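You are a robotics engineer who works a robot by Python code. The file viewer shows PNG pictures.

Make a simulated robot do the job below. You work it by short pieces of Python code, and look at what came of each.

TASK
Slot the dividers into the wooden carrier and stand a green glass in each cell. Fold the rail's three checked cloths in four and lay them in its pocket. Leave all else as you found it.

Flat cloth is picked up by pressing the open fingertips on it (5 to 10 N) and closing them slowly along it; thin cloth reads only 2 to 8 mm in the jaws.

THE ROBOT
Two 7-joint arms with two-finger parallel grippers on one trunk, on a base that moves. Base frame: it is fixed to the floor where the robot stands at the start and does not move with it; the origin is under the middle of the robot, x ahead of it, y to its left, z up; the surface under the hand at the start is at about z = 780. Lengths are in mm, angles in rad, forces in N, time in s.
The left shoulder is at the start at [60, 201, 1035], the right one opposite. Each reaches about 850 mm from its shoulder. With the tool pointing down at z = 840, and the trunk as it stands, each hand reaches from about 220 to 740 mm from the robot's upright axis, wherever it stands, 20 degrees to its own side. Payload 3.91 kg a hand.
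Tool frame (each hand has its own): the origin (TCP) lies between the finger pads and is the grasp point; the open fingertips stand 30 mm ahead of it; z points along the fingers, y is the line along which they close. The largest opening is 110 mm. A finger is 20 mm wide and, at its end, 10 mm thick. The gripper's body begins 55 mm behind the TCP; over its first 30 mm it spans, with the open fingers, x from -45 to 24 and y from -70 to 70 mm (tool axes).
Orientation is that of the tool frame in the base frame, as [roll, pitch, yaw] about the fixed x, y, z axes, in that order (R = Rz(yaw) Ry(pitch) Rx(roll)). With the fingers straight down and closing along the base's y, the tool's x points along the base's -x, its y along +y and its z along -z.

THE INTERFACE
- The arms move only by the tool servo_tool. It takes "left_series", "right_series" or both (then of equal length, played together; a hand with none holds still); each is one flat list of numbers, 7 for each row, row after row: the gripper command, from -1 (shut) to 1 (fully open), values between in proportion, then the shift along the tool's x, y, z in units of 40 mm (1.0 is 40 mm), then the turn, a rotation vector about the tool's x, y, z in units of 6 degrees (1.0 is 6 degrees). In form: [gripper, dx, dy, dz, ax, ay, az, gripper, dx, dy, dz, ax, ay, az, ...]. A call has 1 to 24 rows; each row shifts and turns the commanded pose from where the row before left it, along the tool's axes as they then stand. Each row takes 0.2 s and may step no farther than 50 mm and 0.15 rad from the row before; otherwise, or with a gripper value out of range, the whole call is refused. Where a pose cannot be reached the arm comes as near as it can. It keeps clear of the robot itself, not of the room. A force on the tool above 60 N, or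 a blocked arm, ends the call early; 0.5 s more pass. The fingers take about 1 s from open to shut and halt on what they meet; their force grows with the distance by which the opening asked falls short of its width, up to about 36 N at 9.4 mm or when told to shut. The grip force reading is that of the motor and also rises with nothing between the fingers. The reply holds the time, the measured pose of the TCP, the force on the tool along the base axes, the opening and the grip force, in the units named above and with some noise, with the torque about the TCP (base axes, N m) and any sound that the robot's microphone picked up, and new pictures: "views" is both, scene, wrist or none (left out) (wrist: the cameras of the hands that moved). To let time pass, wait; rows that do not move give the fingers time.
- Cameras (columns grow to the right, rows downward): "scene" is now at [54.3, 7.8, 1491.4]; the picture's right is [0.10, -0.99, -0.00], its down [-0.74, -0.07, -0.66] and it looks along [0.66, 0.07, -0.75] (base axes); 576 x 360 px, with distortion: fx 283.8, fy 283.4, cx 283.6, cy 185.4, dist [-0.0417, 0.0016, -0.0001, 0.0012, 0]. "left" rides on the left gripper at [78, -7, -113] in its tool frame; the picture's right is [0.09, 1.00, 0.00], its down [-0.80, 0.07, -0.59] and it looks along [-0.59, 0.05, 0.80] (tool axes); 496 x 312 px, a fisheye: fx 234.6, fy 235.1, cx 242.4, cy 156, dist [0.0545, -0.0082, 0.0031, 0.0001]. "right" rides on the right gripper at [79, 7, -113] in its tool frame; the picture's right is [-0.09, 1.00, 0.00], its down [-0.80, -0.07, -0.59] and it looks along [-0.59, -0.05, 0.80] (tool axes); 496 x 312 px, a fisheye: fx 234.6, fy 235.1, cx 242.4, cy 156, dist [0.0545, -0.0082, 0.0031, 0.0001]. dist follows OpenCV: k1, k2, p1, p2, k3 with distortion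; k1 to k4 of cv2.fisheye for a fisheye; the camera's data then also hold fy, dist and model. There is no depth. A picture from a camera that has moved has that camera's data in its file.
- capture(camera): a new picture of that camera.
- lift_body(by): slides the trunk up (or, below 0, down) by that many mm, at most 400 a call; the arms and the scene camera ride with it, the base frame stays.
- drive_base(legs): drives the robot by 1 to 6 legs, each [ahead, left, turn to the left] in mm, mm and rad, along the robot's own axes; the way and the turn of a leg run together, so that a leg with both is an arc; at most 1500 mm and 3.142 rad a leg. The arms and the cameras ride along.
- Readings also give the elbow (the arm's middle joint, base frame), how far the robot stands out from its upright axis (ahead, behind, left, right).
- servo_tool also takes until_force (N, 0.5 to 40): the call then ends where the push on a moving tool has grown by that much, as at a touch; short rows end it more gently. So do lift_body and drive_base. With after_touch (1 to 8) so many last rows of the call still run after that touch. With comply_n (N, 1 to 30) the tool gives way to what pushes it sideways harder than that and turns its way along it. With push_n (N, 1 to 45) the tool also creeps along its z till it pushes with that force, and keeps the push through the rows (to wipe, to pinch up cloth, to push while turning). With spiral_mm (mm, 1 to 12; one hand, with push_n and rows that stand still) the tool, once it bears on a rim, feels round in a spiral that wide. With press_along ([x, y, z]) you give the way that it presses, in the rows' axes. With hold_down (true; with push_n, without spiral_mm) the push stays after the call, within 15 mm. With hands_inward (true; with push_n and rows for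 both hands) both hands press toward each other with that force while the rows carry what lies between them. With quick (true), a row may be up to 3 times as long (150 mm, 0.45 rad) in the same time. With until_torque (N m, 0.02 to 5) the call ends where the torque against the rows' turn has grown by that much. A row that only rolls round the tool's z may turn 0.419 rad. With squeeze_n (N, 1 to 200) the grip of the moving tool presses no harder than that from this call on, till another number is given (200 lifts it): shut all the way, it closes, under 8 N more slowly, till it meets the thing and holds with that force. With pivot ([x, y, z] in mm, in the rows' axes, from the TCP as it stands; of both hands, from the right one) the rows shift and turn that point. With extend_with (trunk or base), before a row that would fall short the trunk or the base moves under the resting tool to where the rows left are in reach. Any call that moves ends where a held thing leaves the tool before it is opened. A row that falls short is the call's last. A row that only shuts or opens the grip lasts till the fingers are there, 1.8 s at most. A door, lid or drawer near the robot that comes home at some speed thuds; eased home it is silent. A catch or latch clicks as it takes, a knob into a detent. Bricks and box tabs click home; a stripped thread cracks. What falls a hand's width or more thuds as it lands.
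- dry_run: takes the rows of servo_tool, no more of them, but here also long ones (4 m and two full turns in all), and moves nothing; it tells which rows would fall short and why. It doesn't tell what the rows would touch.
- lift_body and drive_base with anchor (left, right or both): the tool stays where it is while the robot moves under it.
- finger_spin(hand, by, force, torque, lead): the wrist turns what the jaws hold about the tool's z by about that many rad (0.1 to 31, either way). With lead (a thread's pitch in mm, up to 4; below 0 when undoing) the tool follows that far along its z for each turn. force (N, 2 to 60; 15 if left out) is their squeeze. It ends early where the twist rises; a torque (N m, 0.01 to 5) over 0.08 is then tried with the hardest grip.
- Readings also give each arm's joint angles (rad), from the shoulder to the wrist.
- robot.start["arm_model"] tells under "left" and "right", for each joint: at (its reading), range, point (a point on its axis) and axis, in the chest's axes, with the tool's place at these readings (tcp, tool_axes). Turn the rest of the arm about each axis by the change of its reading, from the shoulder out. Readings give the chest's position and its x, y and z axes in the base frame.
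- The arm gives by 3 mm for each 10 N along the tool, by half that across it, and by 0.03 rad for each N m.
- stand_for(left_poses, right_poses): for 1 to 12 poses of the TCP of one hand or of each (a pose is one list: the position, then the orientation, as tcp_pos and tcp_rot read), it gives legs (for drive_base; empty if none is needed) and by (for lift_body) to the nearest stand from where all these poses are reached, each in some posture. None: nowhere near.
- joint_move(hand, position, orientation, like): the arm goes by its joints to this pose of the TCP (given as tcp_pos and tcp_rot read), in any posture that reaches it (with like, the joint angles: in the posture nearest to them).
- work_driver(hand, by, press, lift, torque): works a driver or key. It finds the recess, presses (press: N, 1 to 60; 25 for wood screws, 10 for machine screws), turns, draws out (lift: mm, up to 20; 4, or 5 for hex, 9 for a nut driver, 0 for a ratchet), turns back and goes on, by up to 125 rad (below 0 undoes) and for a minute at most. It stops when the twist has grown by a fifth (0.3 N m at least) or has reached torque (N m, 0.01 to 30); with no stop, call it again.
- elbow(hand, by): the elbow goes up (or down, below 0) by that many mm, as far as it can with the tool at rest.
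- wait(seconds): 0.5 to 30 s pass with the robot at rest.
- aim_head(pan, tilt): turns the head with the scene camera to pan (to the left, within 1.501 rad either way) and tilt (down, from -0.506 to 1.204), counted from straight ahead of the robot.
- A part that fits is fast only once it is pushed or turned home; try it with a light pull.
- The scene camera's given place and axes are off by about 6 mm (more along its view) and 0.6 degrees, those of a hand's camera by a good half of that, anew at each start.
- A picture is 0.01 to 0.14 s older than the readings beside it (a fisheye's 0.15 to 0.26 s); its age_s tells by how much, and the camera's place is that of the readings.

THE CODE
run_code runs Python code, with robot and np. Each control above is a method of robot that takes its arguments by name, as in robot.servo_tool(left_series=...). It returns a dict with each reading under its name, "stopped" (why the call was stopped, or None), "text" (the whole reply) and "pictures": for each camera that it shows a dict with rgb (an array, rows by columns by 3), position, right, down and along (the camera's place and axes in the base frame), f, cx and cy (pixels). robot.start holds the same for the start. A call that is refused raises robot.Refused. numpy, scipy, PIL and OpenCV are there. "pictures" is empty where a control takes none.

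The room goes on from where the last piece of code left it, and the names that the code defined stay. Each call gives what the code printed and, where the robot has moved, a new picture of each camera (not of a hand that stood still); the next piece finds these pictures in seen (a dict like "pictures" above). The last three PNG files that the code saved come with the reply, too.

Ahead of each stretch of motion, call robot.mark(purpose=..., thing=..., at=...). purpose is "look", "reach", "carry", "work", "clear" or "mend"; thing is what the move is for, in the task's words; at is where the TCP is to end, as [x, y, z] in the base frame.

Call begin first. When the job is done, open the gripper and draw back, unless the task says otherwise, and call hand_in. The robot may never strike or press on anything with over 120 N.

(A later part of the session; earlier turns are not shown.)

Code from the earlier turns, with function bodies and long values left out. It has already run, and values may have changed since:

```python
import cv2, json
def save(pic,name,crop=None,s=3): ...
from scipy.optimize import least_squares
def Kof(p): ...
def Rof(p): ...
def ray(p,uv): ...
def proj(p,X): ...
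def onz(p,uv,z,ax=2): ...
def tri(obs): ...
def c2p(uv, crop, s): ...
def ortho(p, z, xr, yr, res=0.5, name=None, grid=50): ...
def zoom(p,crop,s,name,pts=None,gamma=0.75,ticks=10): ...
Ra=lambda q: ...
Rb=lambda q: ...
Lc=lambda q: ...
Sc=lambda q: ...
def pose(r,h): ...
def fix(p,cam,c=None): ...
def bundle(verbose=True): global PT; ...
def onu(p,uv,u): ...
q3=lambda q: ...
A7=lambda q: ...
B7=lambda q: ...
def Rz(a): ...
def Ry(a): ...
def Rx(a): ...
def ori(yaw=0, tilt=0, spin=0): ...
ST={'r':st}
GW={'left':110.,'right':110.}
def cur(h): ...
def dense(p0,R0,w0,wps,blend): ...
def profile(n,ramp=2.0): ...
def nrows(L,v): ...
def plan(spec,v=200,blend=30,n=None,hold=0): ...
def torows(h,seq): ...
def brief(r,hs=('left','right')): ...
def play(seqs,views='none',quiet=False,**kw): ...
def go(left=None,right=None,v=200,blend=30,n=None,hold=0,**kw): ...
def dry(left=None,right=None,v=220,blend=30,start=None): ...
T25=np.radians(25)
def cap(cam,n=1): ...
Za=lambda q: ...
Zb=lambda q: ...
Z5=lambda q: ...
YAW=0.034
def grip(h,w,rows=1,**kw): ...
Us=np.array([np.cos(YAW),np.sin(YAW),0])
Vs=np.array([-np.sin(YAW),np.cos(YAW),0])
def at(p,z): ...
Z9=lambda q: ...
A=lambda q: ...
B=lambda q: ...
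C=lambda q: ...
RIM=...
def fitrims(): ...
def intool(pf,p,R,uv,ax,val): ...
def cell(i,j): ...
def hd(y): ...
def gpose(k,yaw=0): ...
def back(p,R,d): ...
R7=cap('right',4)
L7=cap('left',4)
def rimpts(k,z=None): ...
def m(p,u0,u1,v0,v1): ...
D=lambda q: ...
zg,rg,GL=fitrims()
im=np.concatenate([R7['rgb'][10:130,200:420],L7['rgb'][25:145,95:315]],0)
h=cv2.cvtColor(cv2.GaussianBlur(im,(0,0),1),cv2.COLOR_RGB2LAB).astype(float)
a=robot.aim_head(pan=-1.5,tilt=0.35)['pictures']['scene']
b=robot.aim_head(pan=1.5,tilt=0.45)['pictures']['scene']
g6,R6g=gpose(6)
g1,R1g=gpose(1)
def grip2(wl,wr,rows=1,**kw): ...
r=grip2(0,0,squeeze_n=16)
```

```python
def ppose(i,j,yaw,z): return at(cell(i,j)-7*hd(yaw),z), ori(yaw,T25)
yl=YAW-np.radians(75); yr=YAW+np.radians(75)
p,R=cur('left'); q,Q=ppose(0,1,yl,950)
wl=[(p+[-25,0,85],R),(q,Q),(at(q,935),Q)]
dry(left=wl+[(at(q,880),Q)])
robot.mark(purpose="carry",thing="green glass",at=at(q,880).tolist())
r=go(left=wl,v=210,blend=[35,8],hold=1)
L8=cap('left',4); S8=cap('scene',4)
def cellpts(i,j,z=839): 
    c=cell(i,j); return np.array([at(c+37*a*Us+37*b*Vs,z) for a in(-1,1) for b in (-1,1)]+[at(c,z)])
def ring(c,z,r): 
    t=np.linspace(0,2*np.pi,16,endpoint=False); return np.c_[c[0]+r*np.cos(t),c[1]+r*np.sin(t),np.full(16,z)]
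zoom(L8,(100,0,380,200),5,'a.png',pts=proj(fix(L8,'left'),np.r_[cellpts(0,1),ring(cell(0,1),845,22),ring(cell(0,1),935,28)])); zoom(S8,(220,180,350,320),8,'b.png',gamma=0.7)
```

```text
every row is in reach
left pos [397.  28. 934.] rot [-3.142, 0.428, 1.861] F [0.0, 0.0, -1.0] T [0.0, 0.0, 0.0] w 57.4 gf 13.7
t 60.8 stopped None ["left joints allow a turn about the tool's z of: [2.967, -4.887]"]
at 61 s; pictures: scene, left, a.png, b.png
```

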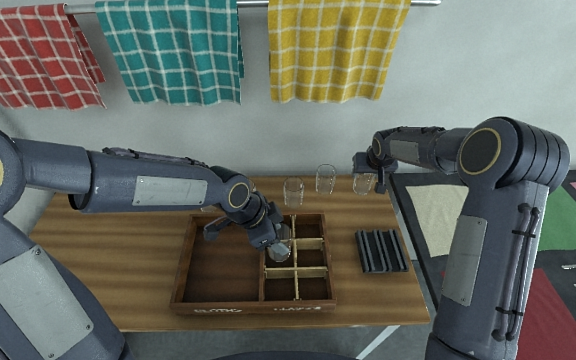

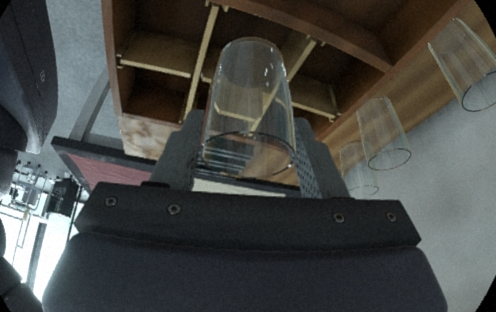

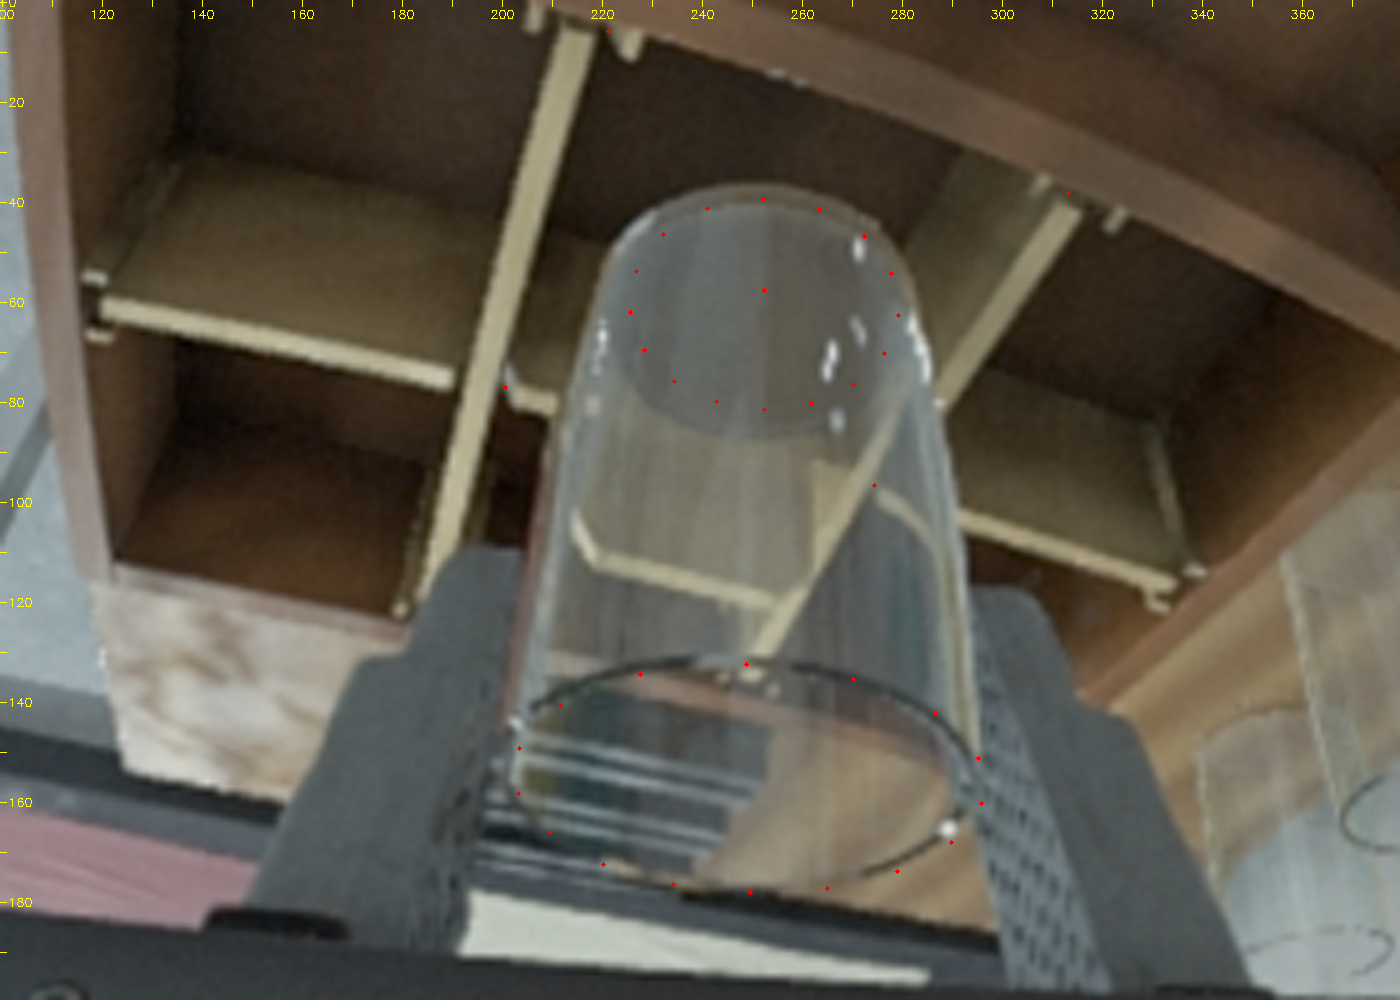

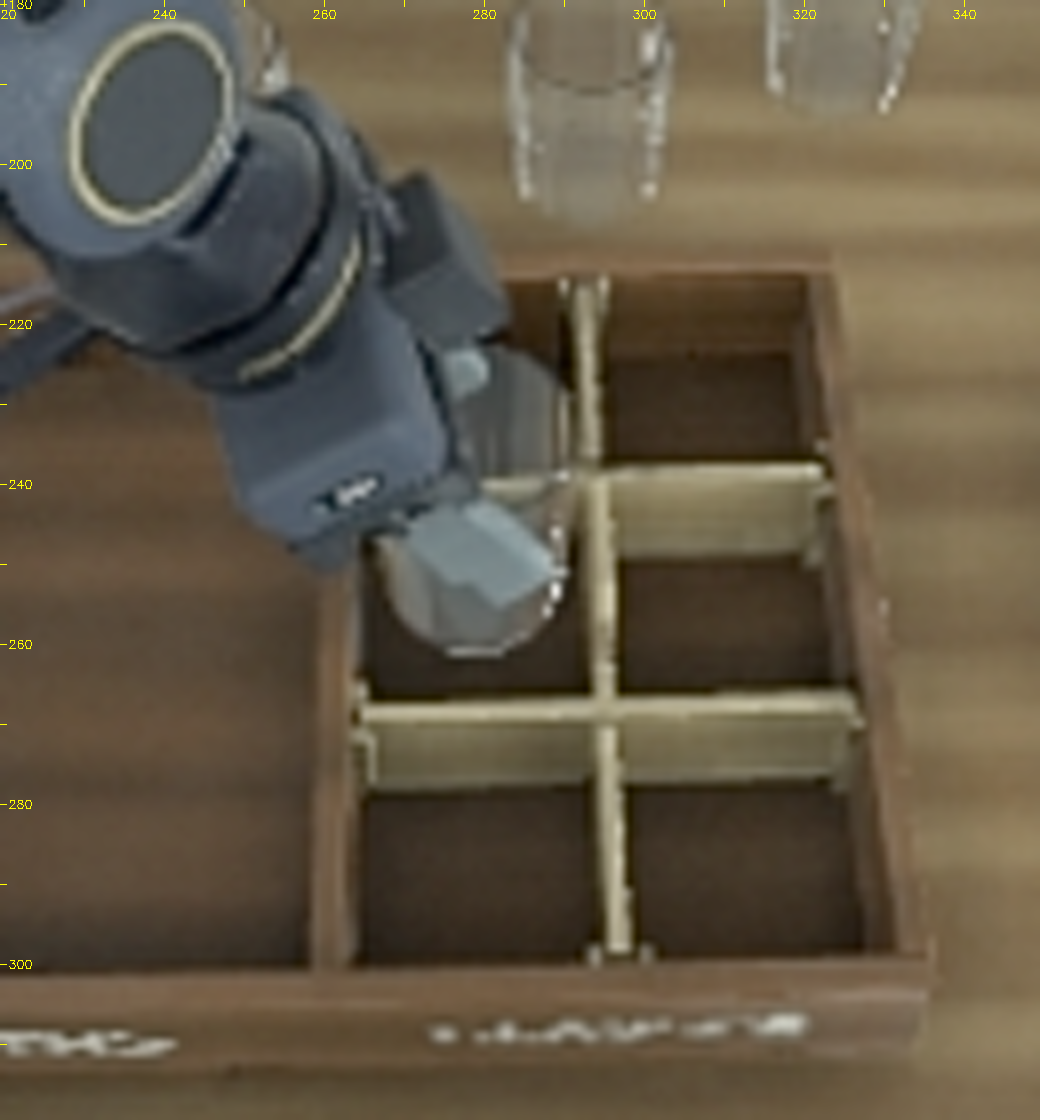

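```python
def setdown(h,q,Q,zpre=892,zend=872,lead=None):
    if lead is not False:
        r=go(**{h:(lead or [])+[(at(q,zpre),Q)]},v=130,quiet=True)
        print('pre',r[h+'_tcp_pos'],r[h+'_contact_force'],r['stopped'])
    r=go(**{h:[(at(q,zend),Q)]},n=6,until_force=3)
    return r
r=setdown('left',q,Q)
```

```text
pre [398.6, 27.7, 891.4] [0.0, -0.2, -1.1] None
left pos [398.2  28.  878.1] rot [3.136, 0.436, 1.868] F [0.2, -0.3, -1.0] T [0.05, 0.02, -0.02] w 57.4 gf 13.7
t 63.4 stopped stopped in row 5 (left hand): the force on the tool changed by as much as was asked; the commanded pose now lies on the row's line, as far along as the tool got ["left joints allow a turn about the tool's z of: [2.967, -5.061]", "stopped in row 5 (left hand): the force on the tool changed by as much as was asked; the commanded pose now lies on the row's line, as far along as the tool got"]
at 63 s; pictures: scene, left
```

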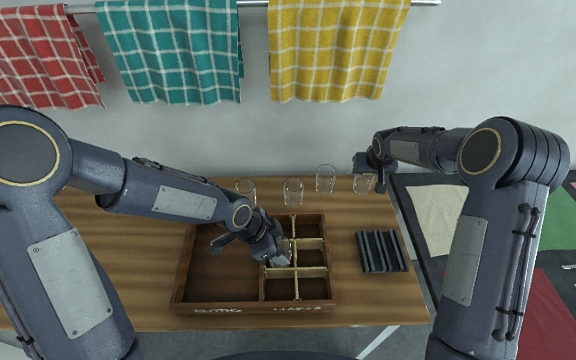

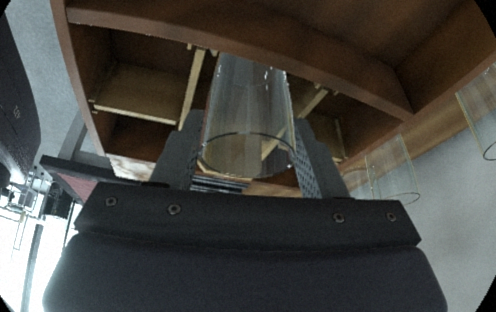

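```python
robot.mark(purpose="clear",thing="green glass",at=[395,50,940])
r=grip('left',67)
p,R=cur('left'); g2,R2g=gpose(2)
wl=[(p+[0,0,55]-12*hd(yl),R),(back(g2,R2g,75),R2g,78),(g2,R2g,78)]
p,R=cur('right'); q,Q=ppose(0,-1,yr,950)
wr=[(p+[-55,0,80],R),(q,Q),(at(q,932),Q)]
robot.mark(purpose="carry",thing="green glass",at=at(q,878).tolist())
r=go(left=wl,right=wr,v=220,blend=25,hold=1)
R9=cap('right',3); S9=cap('scene',3); L9=cap('left',3)
zoom(R9,(100,0,380,200),5,'a.png',pts=proj(fix(R9,'right'),np.r_[cellpts(0,-1),ring(cell(0,-1),842,22),ring(cell(0,-1),932,28)])); zoom(S9,(220,180,350,320),8,'b.png',gamma=0.7)
```

```text
left pos [398.2  28.1 878.5] rot [3.14, 0.443, 1.869] F [0.1, -0.3, 0.2] T [0.05, 0.02, 0.0] w 67.5 gf 0.1
t 64.2 stopped None ["left joints allow a turn about the tool's z of: [2.967, -5.061]"]
left pos [578.1 242.1 869.9] rot [-3.142, 0.438, 3.136] F [0.0, 0.0, 0.1] T [0.0, 0.0, 0.0] w 78.4 gf 0.1
right pos [401.  -65.  931.9] rot [-3.14, 0.44, -1.798] F [-0.1, -0.2, -1.0] T [-0.01, -0.01, -0.01] w 56.8 gf 14.2
t 67.8 stopped None ["left joints allow a turn about the tool's z of: [3.84, -4.014]", "right joints allow a turn about the tool's z of: [5.061, -2.793]"]
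at 68 s; pictures: scene, right, left, a.png, b.png
```

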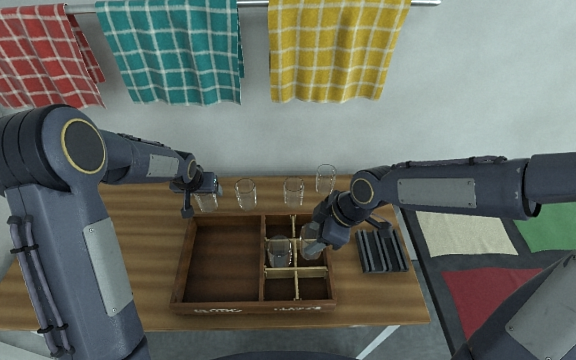

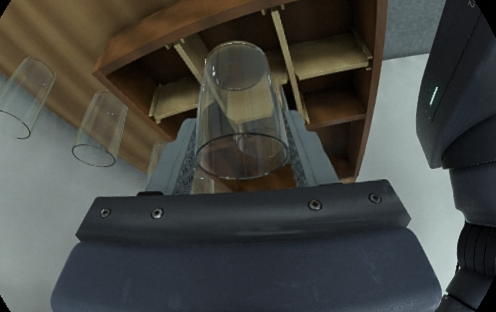

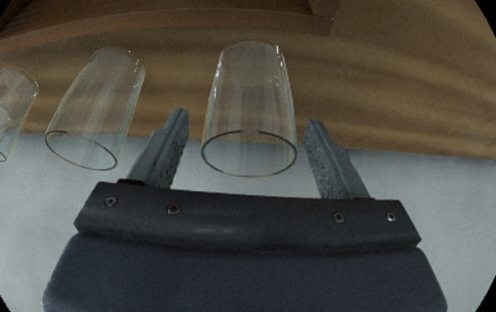

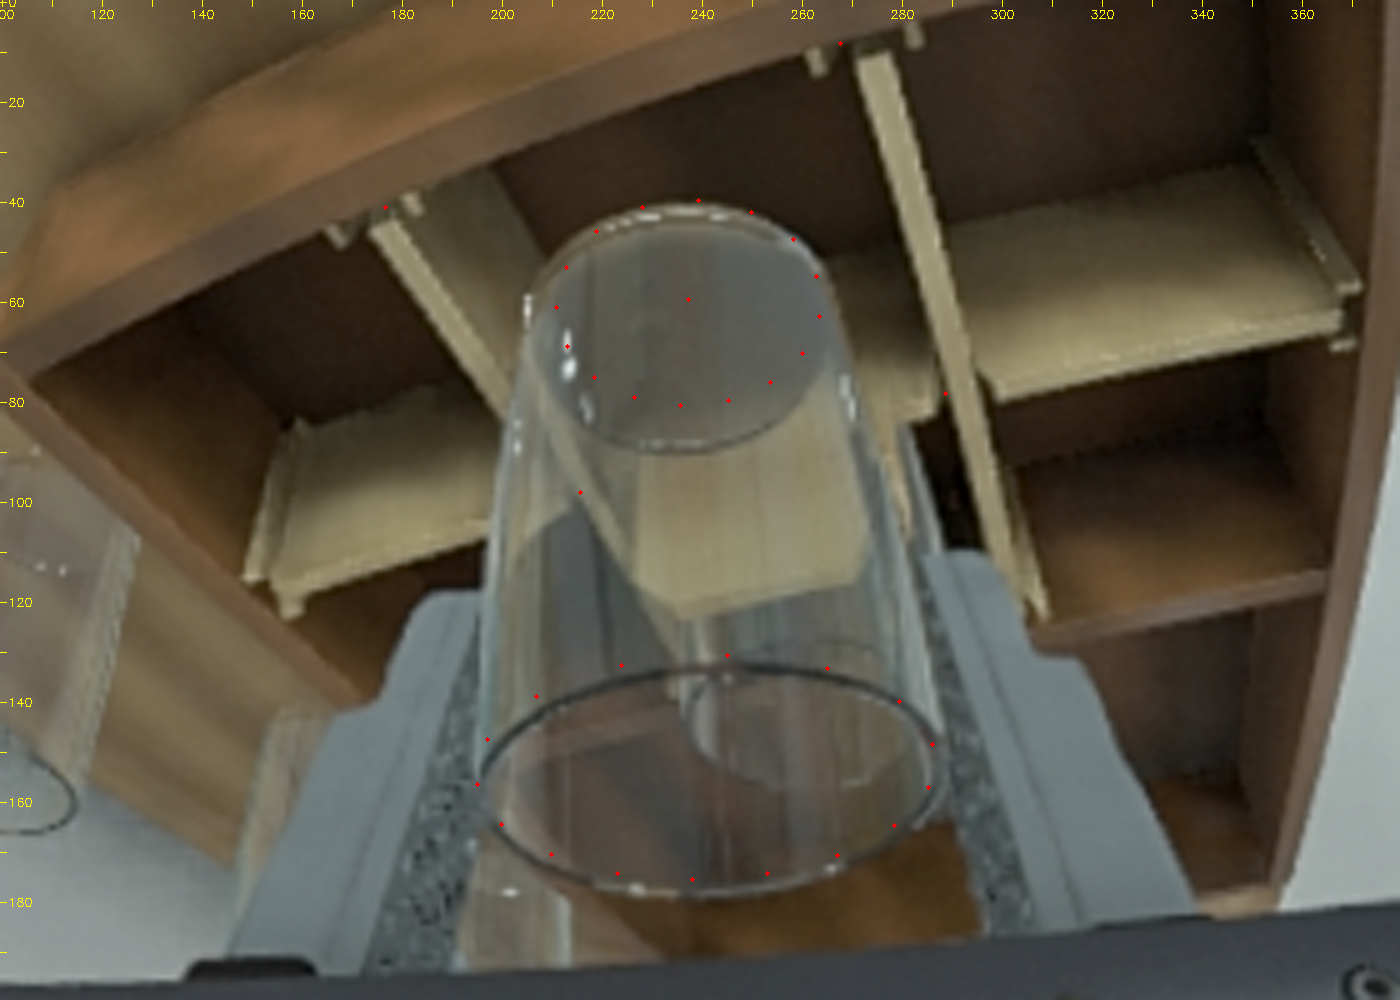

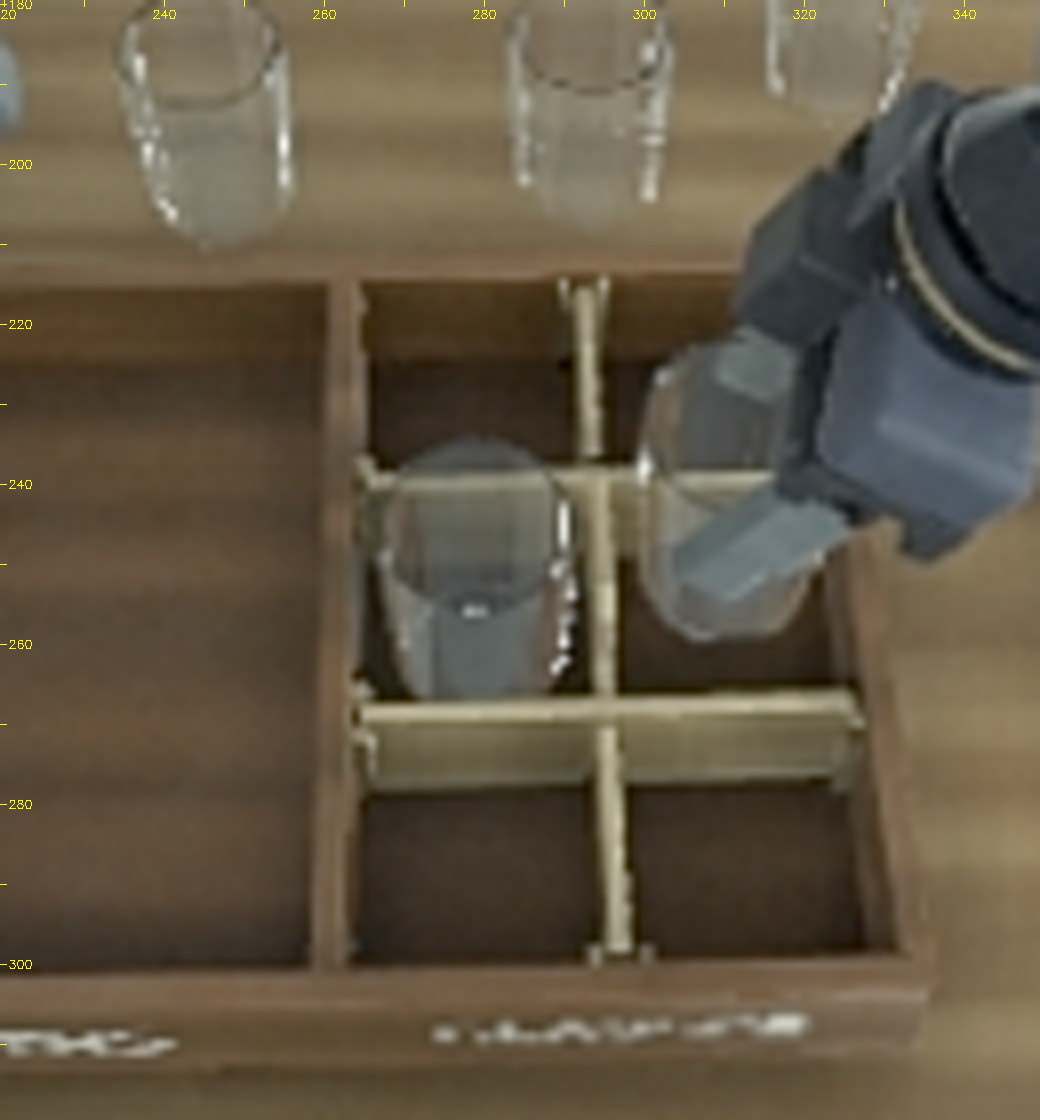

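```python
q=q-2*hd(yr)
r=setdown('right',q,Q,zpre=888)
if r['stopped'] and 873<r['right_tcp_pos'][2]<882:
    robot.mark(purpose="clear",thing="green glass",at=[400,-78,933])
    r=grip2(0,67)
    yl2=YAW-np.radians(30); yr2=YAW+np.radians(30)
    p,R=cur('right'); g4,R4g=gpose(4)
    wr=[(p+[0,0,58]-12*hd(yr),R),(back(g4,R4g,80),R4g,78),(g4,R4g,78)]
    p,R=cur('left'); q,Q=ppose(-1,1,yl2,950)
    wl=[(p+[-15,0,85],R),([345,140,952],ori(yl2*0.7,T25)),(q,Q),(at(q,932),Q)]
    dry(left=wl+[(at(q,878),Q)],right=wr)
```

```text
pre [400.5, -67.8, 887.5] [-0.1, -0.4, -1.3] None
right pos [400.7 -66.7 877.5] rot [3.14, 0.44, -1.799] F [-0.2, -0.5, -0.9] T [0.02, -0.02, -0.01] w 56.6 gf 13.9
t 70.4 stopped stopped in row 5 (right hand): the force on the tool changed by as much as was asked; the commanded pose now lies on the row's line, as far along as the tool got ["right joints allow a turn about the tool's z of: [5.236, -2.793]", "stopped in row 5 (right hand): the force on the tool changed by as much as was asked; the commanded pose now lies on the row's line, as far along as the tool got"]
left pos [578.4 242.7 869.6] rot [-3.142, 0.44, 3.136] F [0.5, 0.6, 0.4] T [-0.02, -0.03, 0.01] w 57.1 gf 10.3
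right pos [400.6 -66.7 877.9] rot [3.14, 0.438, -1.799] F [0.0, -0.3, 0.1] T [0.02, 0.0, -0.01] w 66.6 gf 0.1
t 71.9 stopped None ["left joints allow a turn about the tool's z of: [3.84, -4.014]", "right joints allow a turn about the tool's z of: [5.236, -2.793]"]
every row is in reach
at 72 s; pictures: scene, right, left
```

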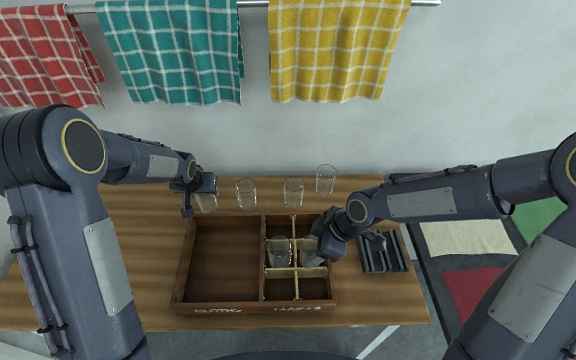

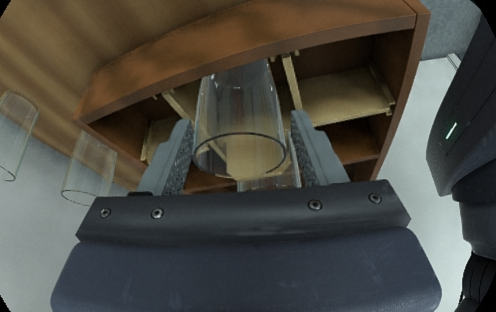

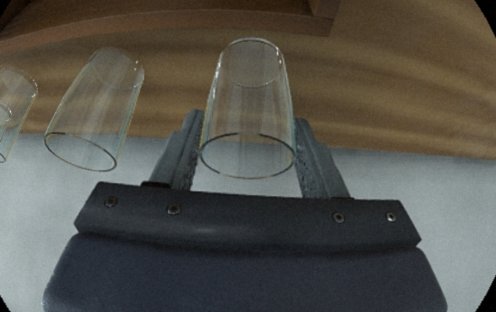

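```python
robot.mark(purpose="carry",thing="green glass",at=at(q,878).tolist())
r=go(left=wl,right=wr,v=220,blend=25,hold=1)
La=cap('left',3); Sa=cap('scene',3)
zoom(La,(100,0,380,200),4,'a.png',pts=proj(fix(La,'left'),np.r_[cellpts(-1,1),ring(cell(-1,1),842,24),ring(cell(-1,1),932,28)]))
```

```text
left pos [313.8  22.1 932.4] rot [-3.138, 0.433, 2.655] F [0.0, 0.0, -1.1] T [0.0, 0.0, 0.0] w 57.1 gf 13.8
right pos [599.6 -19.6 868.8] rot [-3.135, 0.433, -3.14] F [-0.2, -0.4, -0.1] T [0.02, -0.01, 0.03] w 77.8 gf 0.1
t 75.5 stopped None ["left joints allow a turn about the tool's z of: [4.363, -3.84]", "right joints allow a turn about the tool's z of: [3.142, -4.189]"]
at 76 s; pictures: scene, right, left, a.png
```

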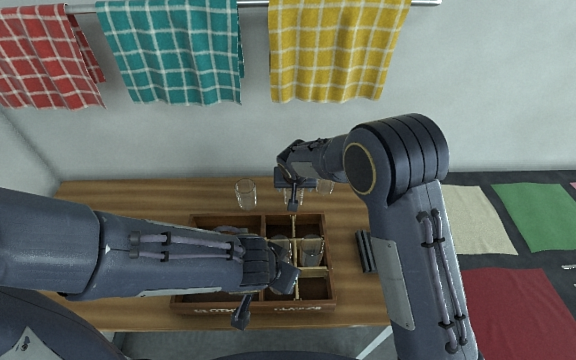

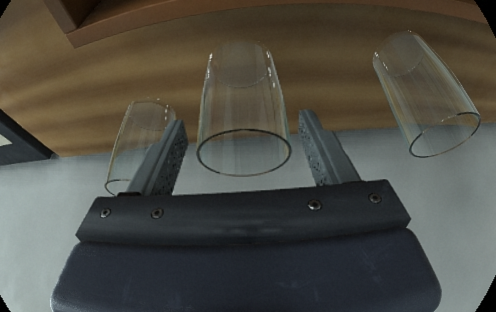

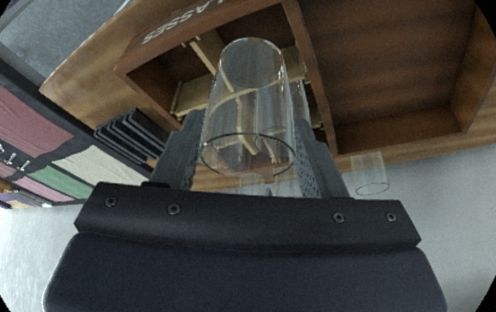

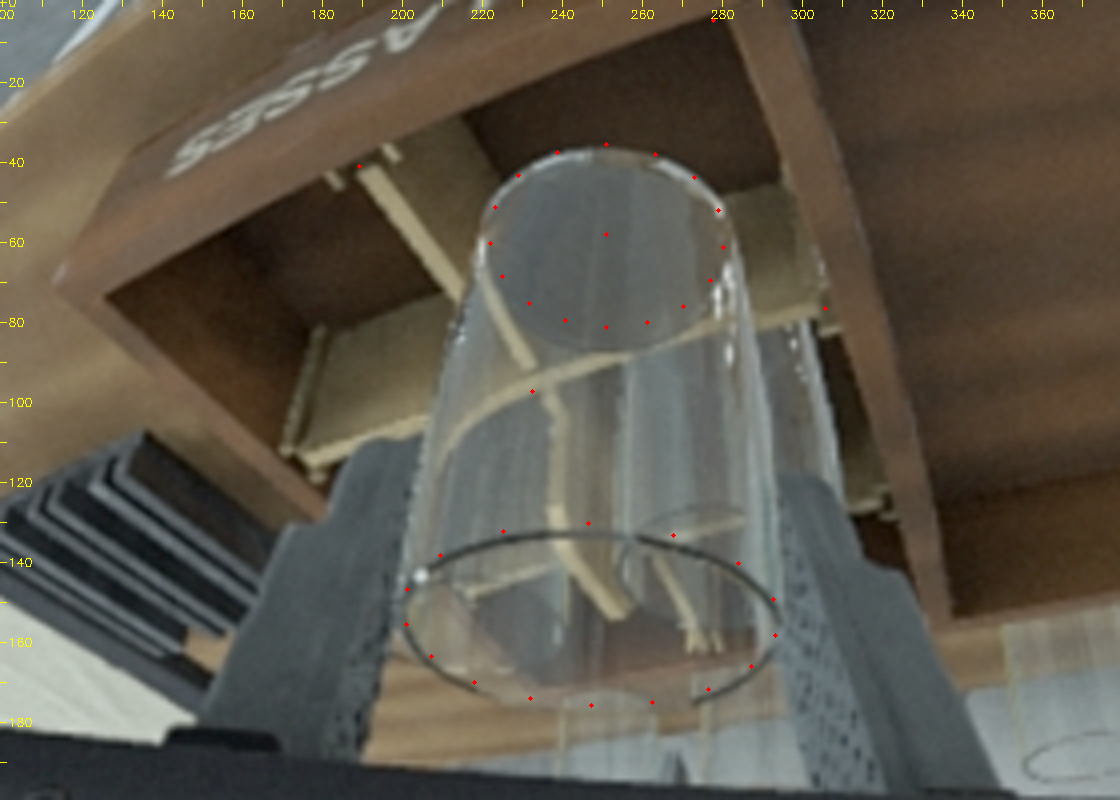

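```python
r=setdown('left',q,Q,zpre=888)
assert r['stopped'] and 873<r['left_tcp_pos'][2]<882
robot.mark(purpose="clear",thing="green glass",at=[305,28,935])
r=grip2(67,0,rows=2)
assert 53<r['right_gripper_width']<60
p,R=cur('left'); g3,R3g=gpose(3)
wl=[(p+[0,0,62]-10*hd(yl2),R),([440,160,950],ori(-0.15,T25),78),(back(g3,R3g,75),R3g,78),(g3,R3g,78)]
p,R=cur('right'); q,Q=ppose(-1,-1,yr2,985)
wr=[(p+[-20,0,105],R),([440,-100,988],ori(yr2*0.6,T25)),(q,Q),(at(q,932),Q)]
robot.mark(purpose="carry",thing="green glass",at=at(q,878).tolist())
r=go(left=wl,right=wr,v=220,blend=[25,40,22],hold=1)
Ra_=cap('right',3)
zoom(Ra_,(100,0,380,200),4,'a.png',pts=proj(fix(Ra_,'right'),np.r_[cellpts(-1,-1),ring(cell(-1,-1),842,24),ring(cell(-1,-1),932,28)]))
```

```text
pre [314.2, 21.0, 888.6] [0.1, 0.0, -1.2] None
left pos [313.8  22.  877.3] rot [-3.14, 0.438, 2.653] F [0.1, 0.0, -1.2] T [0.02, 0.02, 0.0] w 57.1 gf 14.4
t 78.2 stopped stopped in row 5 (left hand): the force on the tool changed by as much as was asked; the commanded pose now lies on the row's line, as far along as the tool got ["left joints allow a turn about the tool's z of: [1.222, -4.189]", "stopped in row 5 (left hand): the force on the tool changed by as much as was asked; the commanded pose now lies on the row's line, as far along as the tool got"]
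left pos [313.6  21.9 877.4] rot [-3.14, 0.436, 2.653] F [0.0, 0.0, 0.0] T [0.0, 0.01, 0.0] w 67.2 gf 0.0
right pos [599.7 -19.4 869.7] rot [-3.135, 0.435, -3.14] F [-0.1, -0.1, 0.2] T [0.02, -0.02, 0.02] w 57.4 gf 13.9
t 80.5 stopped None ["left joints allow a turn about the tool's z of: [1.222, -4.189]", "right joints allow a turn about the tool's z of: [3.142, -4.189]"]
left pos [590.  121.5 870.4] rot [3.14, 0.44, 3.14] F [0.0, 0.2, 0.0] T [-0.03, 0.0, 0.0] w 78.1 gf 0.0
right pos [316.8 -65.3 932.6] rot [-3.141, 0.431, -2.585] F [-0.3, -0.4, -0.9] T [0.01, 0.0, 0.0] w 57.4 gf 14.0
t 83.6 stopped None ["left joints allow a turn about the tool's z of: [4.014, -3.665]", "right joints allow a turn about the tool's z of: [4.189, -4.014]"]
at 84 s; pictures: scene, right, left, a.png
```

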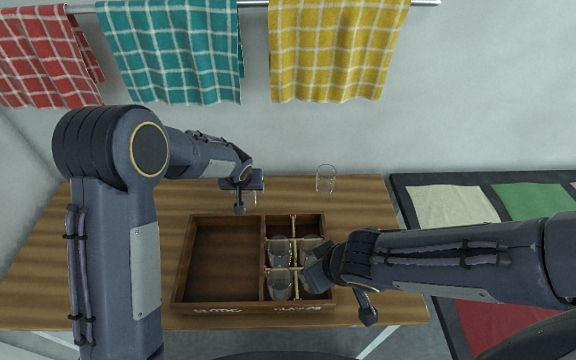

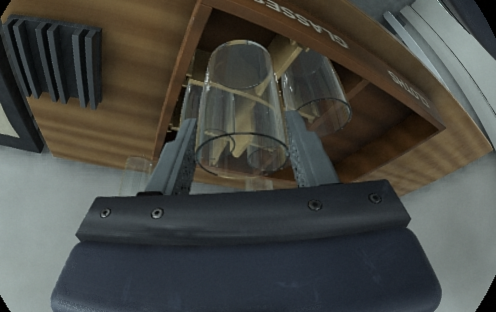

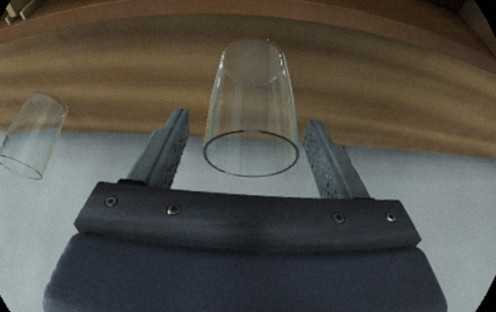

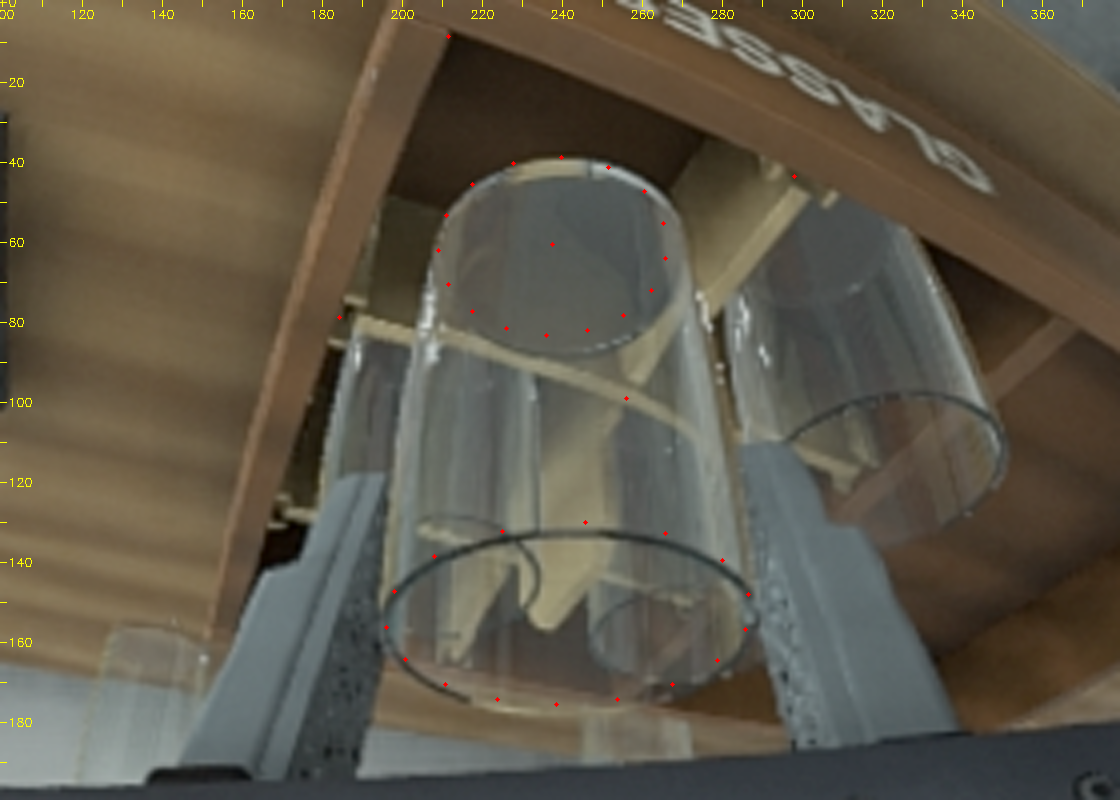

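```python
r=setdown('right',q,Q,zpre=888)
assert r['stopped'] and 873<r['right_tcp_pos'][2]<882
robot.mark(purpose="clear",thing="green glass",at=[308,-70,935])
r=grip2(0,66,rows=2)
assert 53<r['left_gripper_width']<60
p,R=cur('right'); g5,R5g=gpose(5)
wr=[(p+[0,0,62]-10*hd(yr2),R),([470,-135,950],ori(0.2,T25),78),(back(g5,R5g,75),R5g,78),(g5,R5g,78)]
p,R=cur('left'); q,Q=ppose(1,1,yl2,950)
wl=[(p+[-15,0,85],R),(q,Q),(at(q,932),Q)]
robot.mark(purpose="carry",thing="green glass",at=at(q,878).tolist())
r=go(left=wl,right=wr,v=230,blend=22,hold=1)
La=cap('left',3)
zoom(La,(100,0,380,200),4,'a.png',pts=proj(fix(La,'left'),np.r_[cellpts(1,1),ring(cell(1,1),842,24),ring(cell(1,1),932,28)]))
```

```text
pre [316.4, -64.7, 887.2] [-0.1, -0.2, -1.0] None
right pos [317.5 -64.5 877.3] rot [3.142, 0.436, -2.585] F [0.1, -0.5, -0.8] T [0.03, 0.03, 0.02] w 57.4 gf 14.3
t 86.2 stopped stopped in row 6 (right hand): the force on the tool changed by as much as was asked; the commanded pose now lies on the row's line, as far along as the tool got ["right joints allow a turn about the tool's z of: [4.363, -4.538]", "stopped in row 6 (right hand): the force on the tool changed by as much as was asked; the commanded pose now lies on the row's line, as far along as the tool got"]
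left pos [590.2 121.9 870.4] rot [-3.142, 0.438, 3.14] F [0.1, 0.4, -0.2] T [-0.03, -0.02, 0.01] w 57.4 gf 14.5
right pos [317.5 -64.9 877.5] rot [3.14, 0.436, -2.585] F [-0.2, -0.3, 0.2] T [0.01, 0.0, 0.01] w 66.4 gf 0.1
t 87.9 stopped None ["left joints allow a turn about the tool's z of: [4.014, -3.665]", "right joints allow a turn about the tool's z of: [4.363, -4.538]"]
left pos [472.6  26.9 932. ] rot [3.138, 0.44, 2.651] F [-0.1, 0.0, -1.0] T [0.02, 0.0, 0.0] w 57.4 gf 14.2
right pos [ 650.6 -114.9  871. ] rot [3.142, 0.44, -3.135] F [0.0, -0.4, -0.1] T [0.02, 0.02, 0.03] w 78.4 gf 0.0
t 91.0 stopped None ["left joints allow a turn about the tool's z of: [3.84, -4.014]", "right joints allow a turn about the tool's z of: [3.491, -3.84]"]
at 91 s; pictures: scene, right, left, a.png
```

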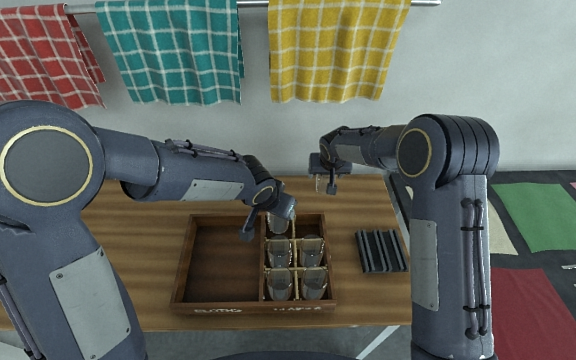

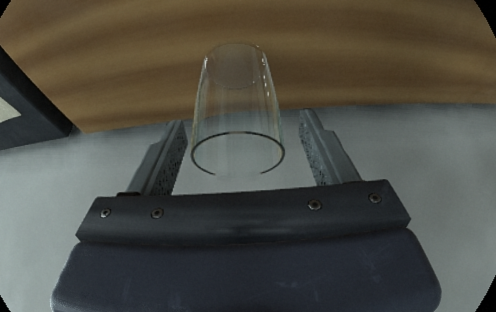

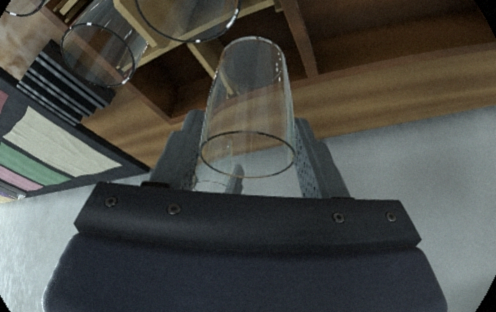

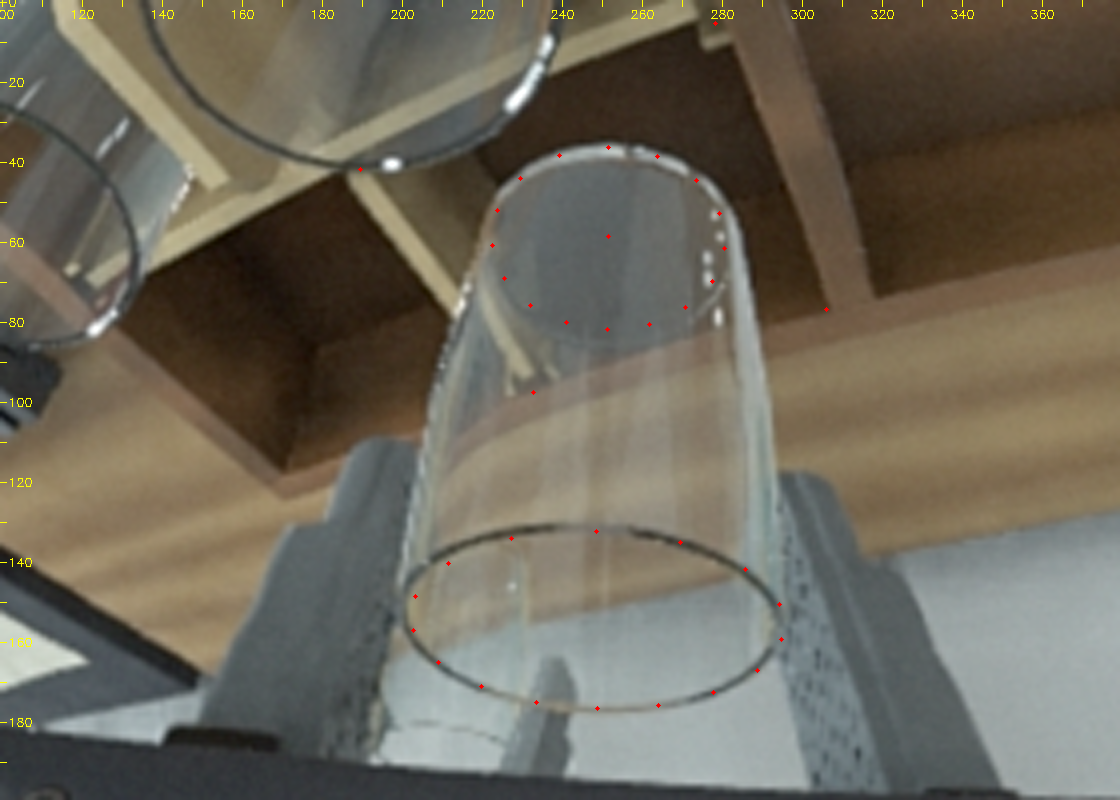

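```python
r=setdown('left',q,Q,zpre=888)
assert r['stopped'] and 873<r['left_tcp_pos'][2]<882
robot.mark(purpose="clear",thing="green glass",at=[464,32,940])
r=grip2(67,0,rows=2)
def cori(h,e,yaw=None): # fingers ahead at elevation e (deg), closing in the upright plane, camera outward
    return ori(YAW if yaw is None else yaw,np.radians(90+e),-np.pi/2 if h=='left' else np.pi/2)
p,R=cur('left')
for e in (30,45):
    dry(left=[(p+[0,0,62]-10*hd(yl2),R),([450,200,1030],cori('left',-40)),([545,35,1085],cori('left',e)),([590,30,1140],None)])
print(r['left_joint angles'],r['right_joint angles'],r['left_elbow'],r['right_elbow'],r['chest position'],r['stands out'])
```

```text
pre [474.3, 27.5, 888.1] [0.3, 0.4, -1.3] None
left pos [474.2  26.5 878.4] rot [3.14, 0.438, 2.651] F [0.0, 0.2, -1.0] T [-0.01, 0.01, 0.0] w 57.4 gf 14.3
t 93.6 stopped stopped in row 5 (left hand): the force on the tool changed by as much as was asked; the commanded pose now lies on the row's line, as far along as the tool got ["left joints allow a turn about the tool's z of: [4.014, -4.189]", "stopped in row 5 (left hand): the force on the tool changed by as much as was asked; the commanded pose now lies on the row's line, as far along as the tool got"]
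left pos [474.1  26.5 878.7] rot [3.14, 0.436, 2.653] F [0.1, 0.2, -0.1] T [-0.02, 0.01, 0.0] w 67.5 gf 0.0
right pos [ 650.6 -115.2  871. ] rot [3.138, 0.442, -3.136] F [0.2, -0.4, 2.3] T [0.09, 0.0, 0.02] w 57.4 gf 14.1
t 95.5 stopped None ["left joints allow a turn about the tool's z of: [4.014, -4.189]", "right joints allow a turn about the tool's z of: [3.491, -3.84]"]
every row is in reach
every row is in reach
[-0.545, 0.707, -0.195, 1.962, -0.684, 0.225, 0.506] [-0.291, 0.953, -0.197, 1.347, -0.497, 0.515, 0.517] [248.0, 183.0, 1315.0] [324.0, -194.0, 1246.0] [2.3, -0.1, 1034.3] [670.0, 290.0, 300.0, 290.0]
at 96 s; pictures: scene, right, left
```

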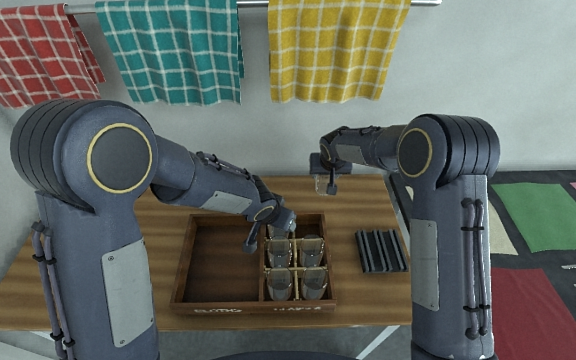

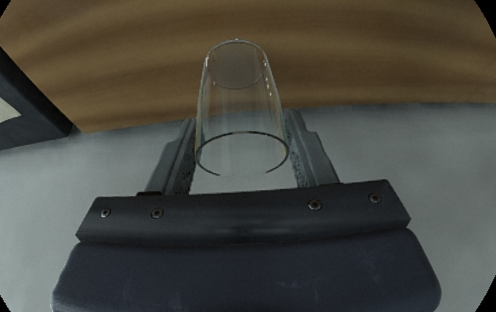

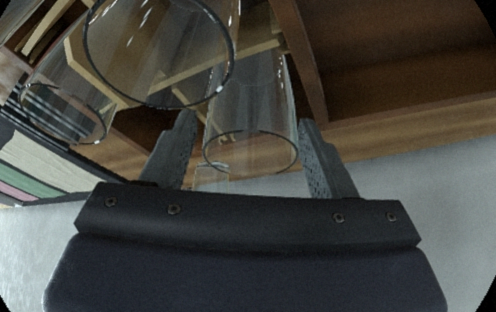

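```python
assert 53<r['right_gripper_width']<60
p,R=cur('left')
wl=[(p+[0,0,62]-10*hd(yl2),R),([470,190,1060],cori('left',-10),70)]
p,R=cur('right'); q,Q=ppose(1,-1,yr2,950)
wr=[(p+[-55,0,82],R),(q,Q),(at(q,932),Q)]
robot.mark(purpose="carry",thing="green glass",at=at(q,878).tolist())
r=go(left=wl,right=wr,v=230,blend=22,hold=1)
print(r['left_joint angles'],r['left_elbow'])
Ra_=cap('right',3)
zoom(Ra_,(100,0,380,200),4,'a.png',pts=proj(fix(Ra_,'right'),np.r_[cellpts(1,-1),ring(cell(1,-1),842,24),ring(cell(1,-1),932,28)]))
```

```text
left pos [ 470.1  191.  1059.7] rot [1.74, 0.005, 1.602] F [0.3, 0.2, -0.3] T [-0.01, -0.03, 0.0] w 70.3 gf 0.0
right pos [476.8 -58.5 931.6] rot [3.14, 0.431, -2.587] F [0.0, -0.5, -0.8] T [0.03, 0.03, 0.02] w 57.4 gf 14.2
t 99.1 stopped None ["left joints allow a turn about the tool's z of: [4.014, -1.92]", "right joints allow a turn about the tool's z of: [4.189, -3.665]"]
[-0.452, 0.222, -0.3, 2.47, -2.855, 0.963, 1.159] [127.0, 284.0, 1356.0]
at 99 s; pictures: scene, right, left, a.png
```

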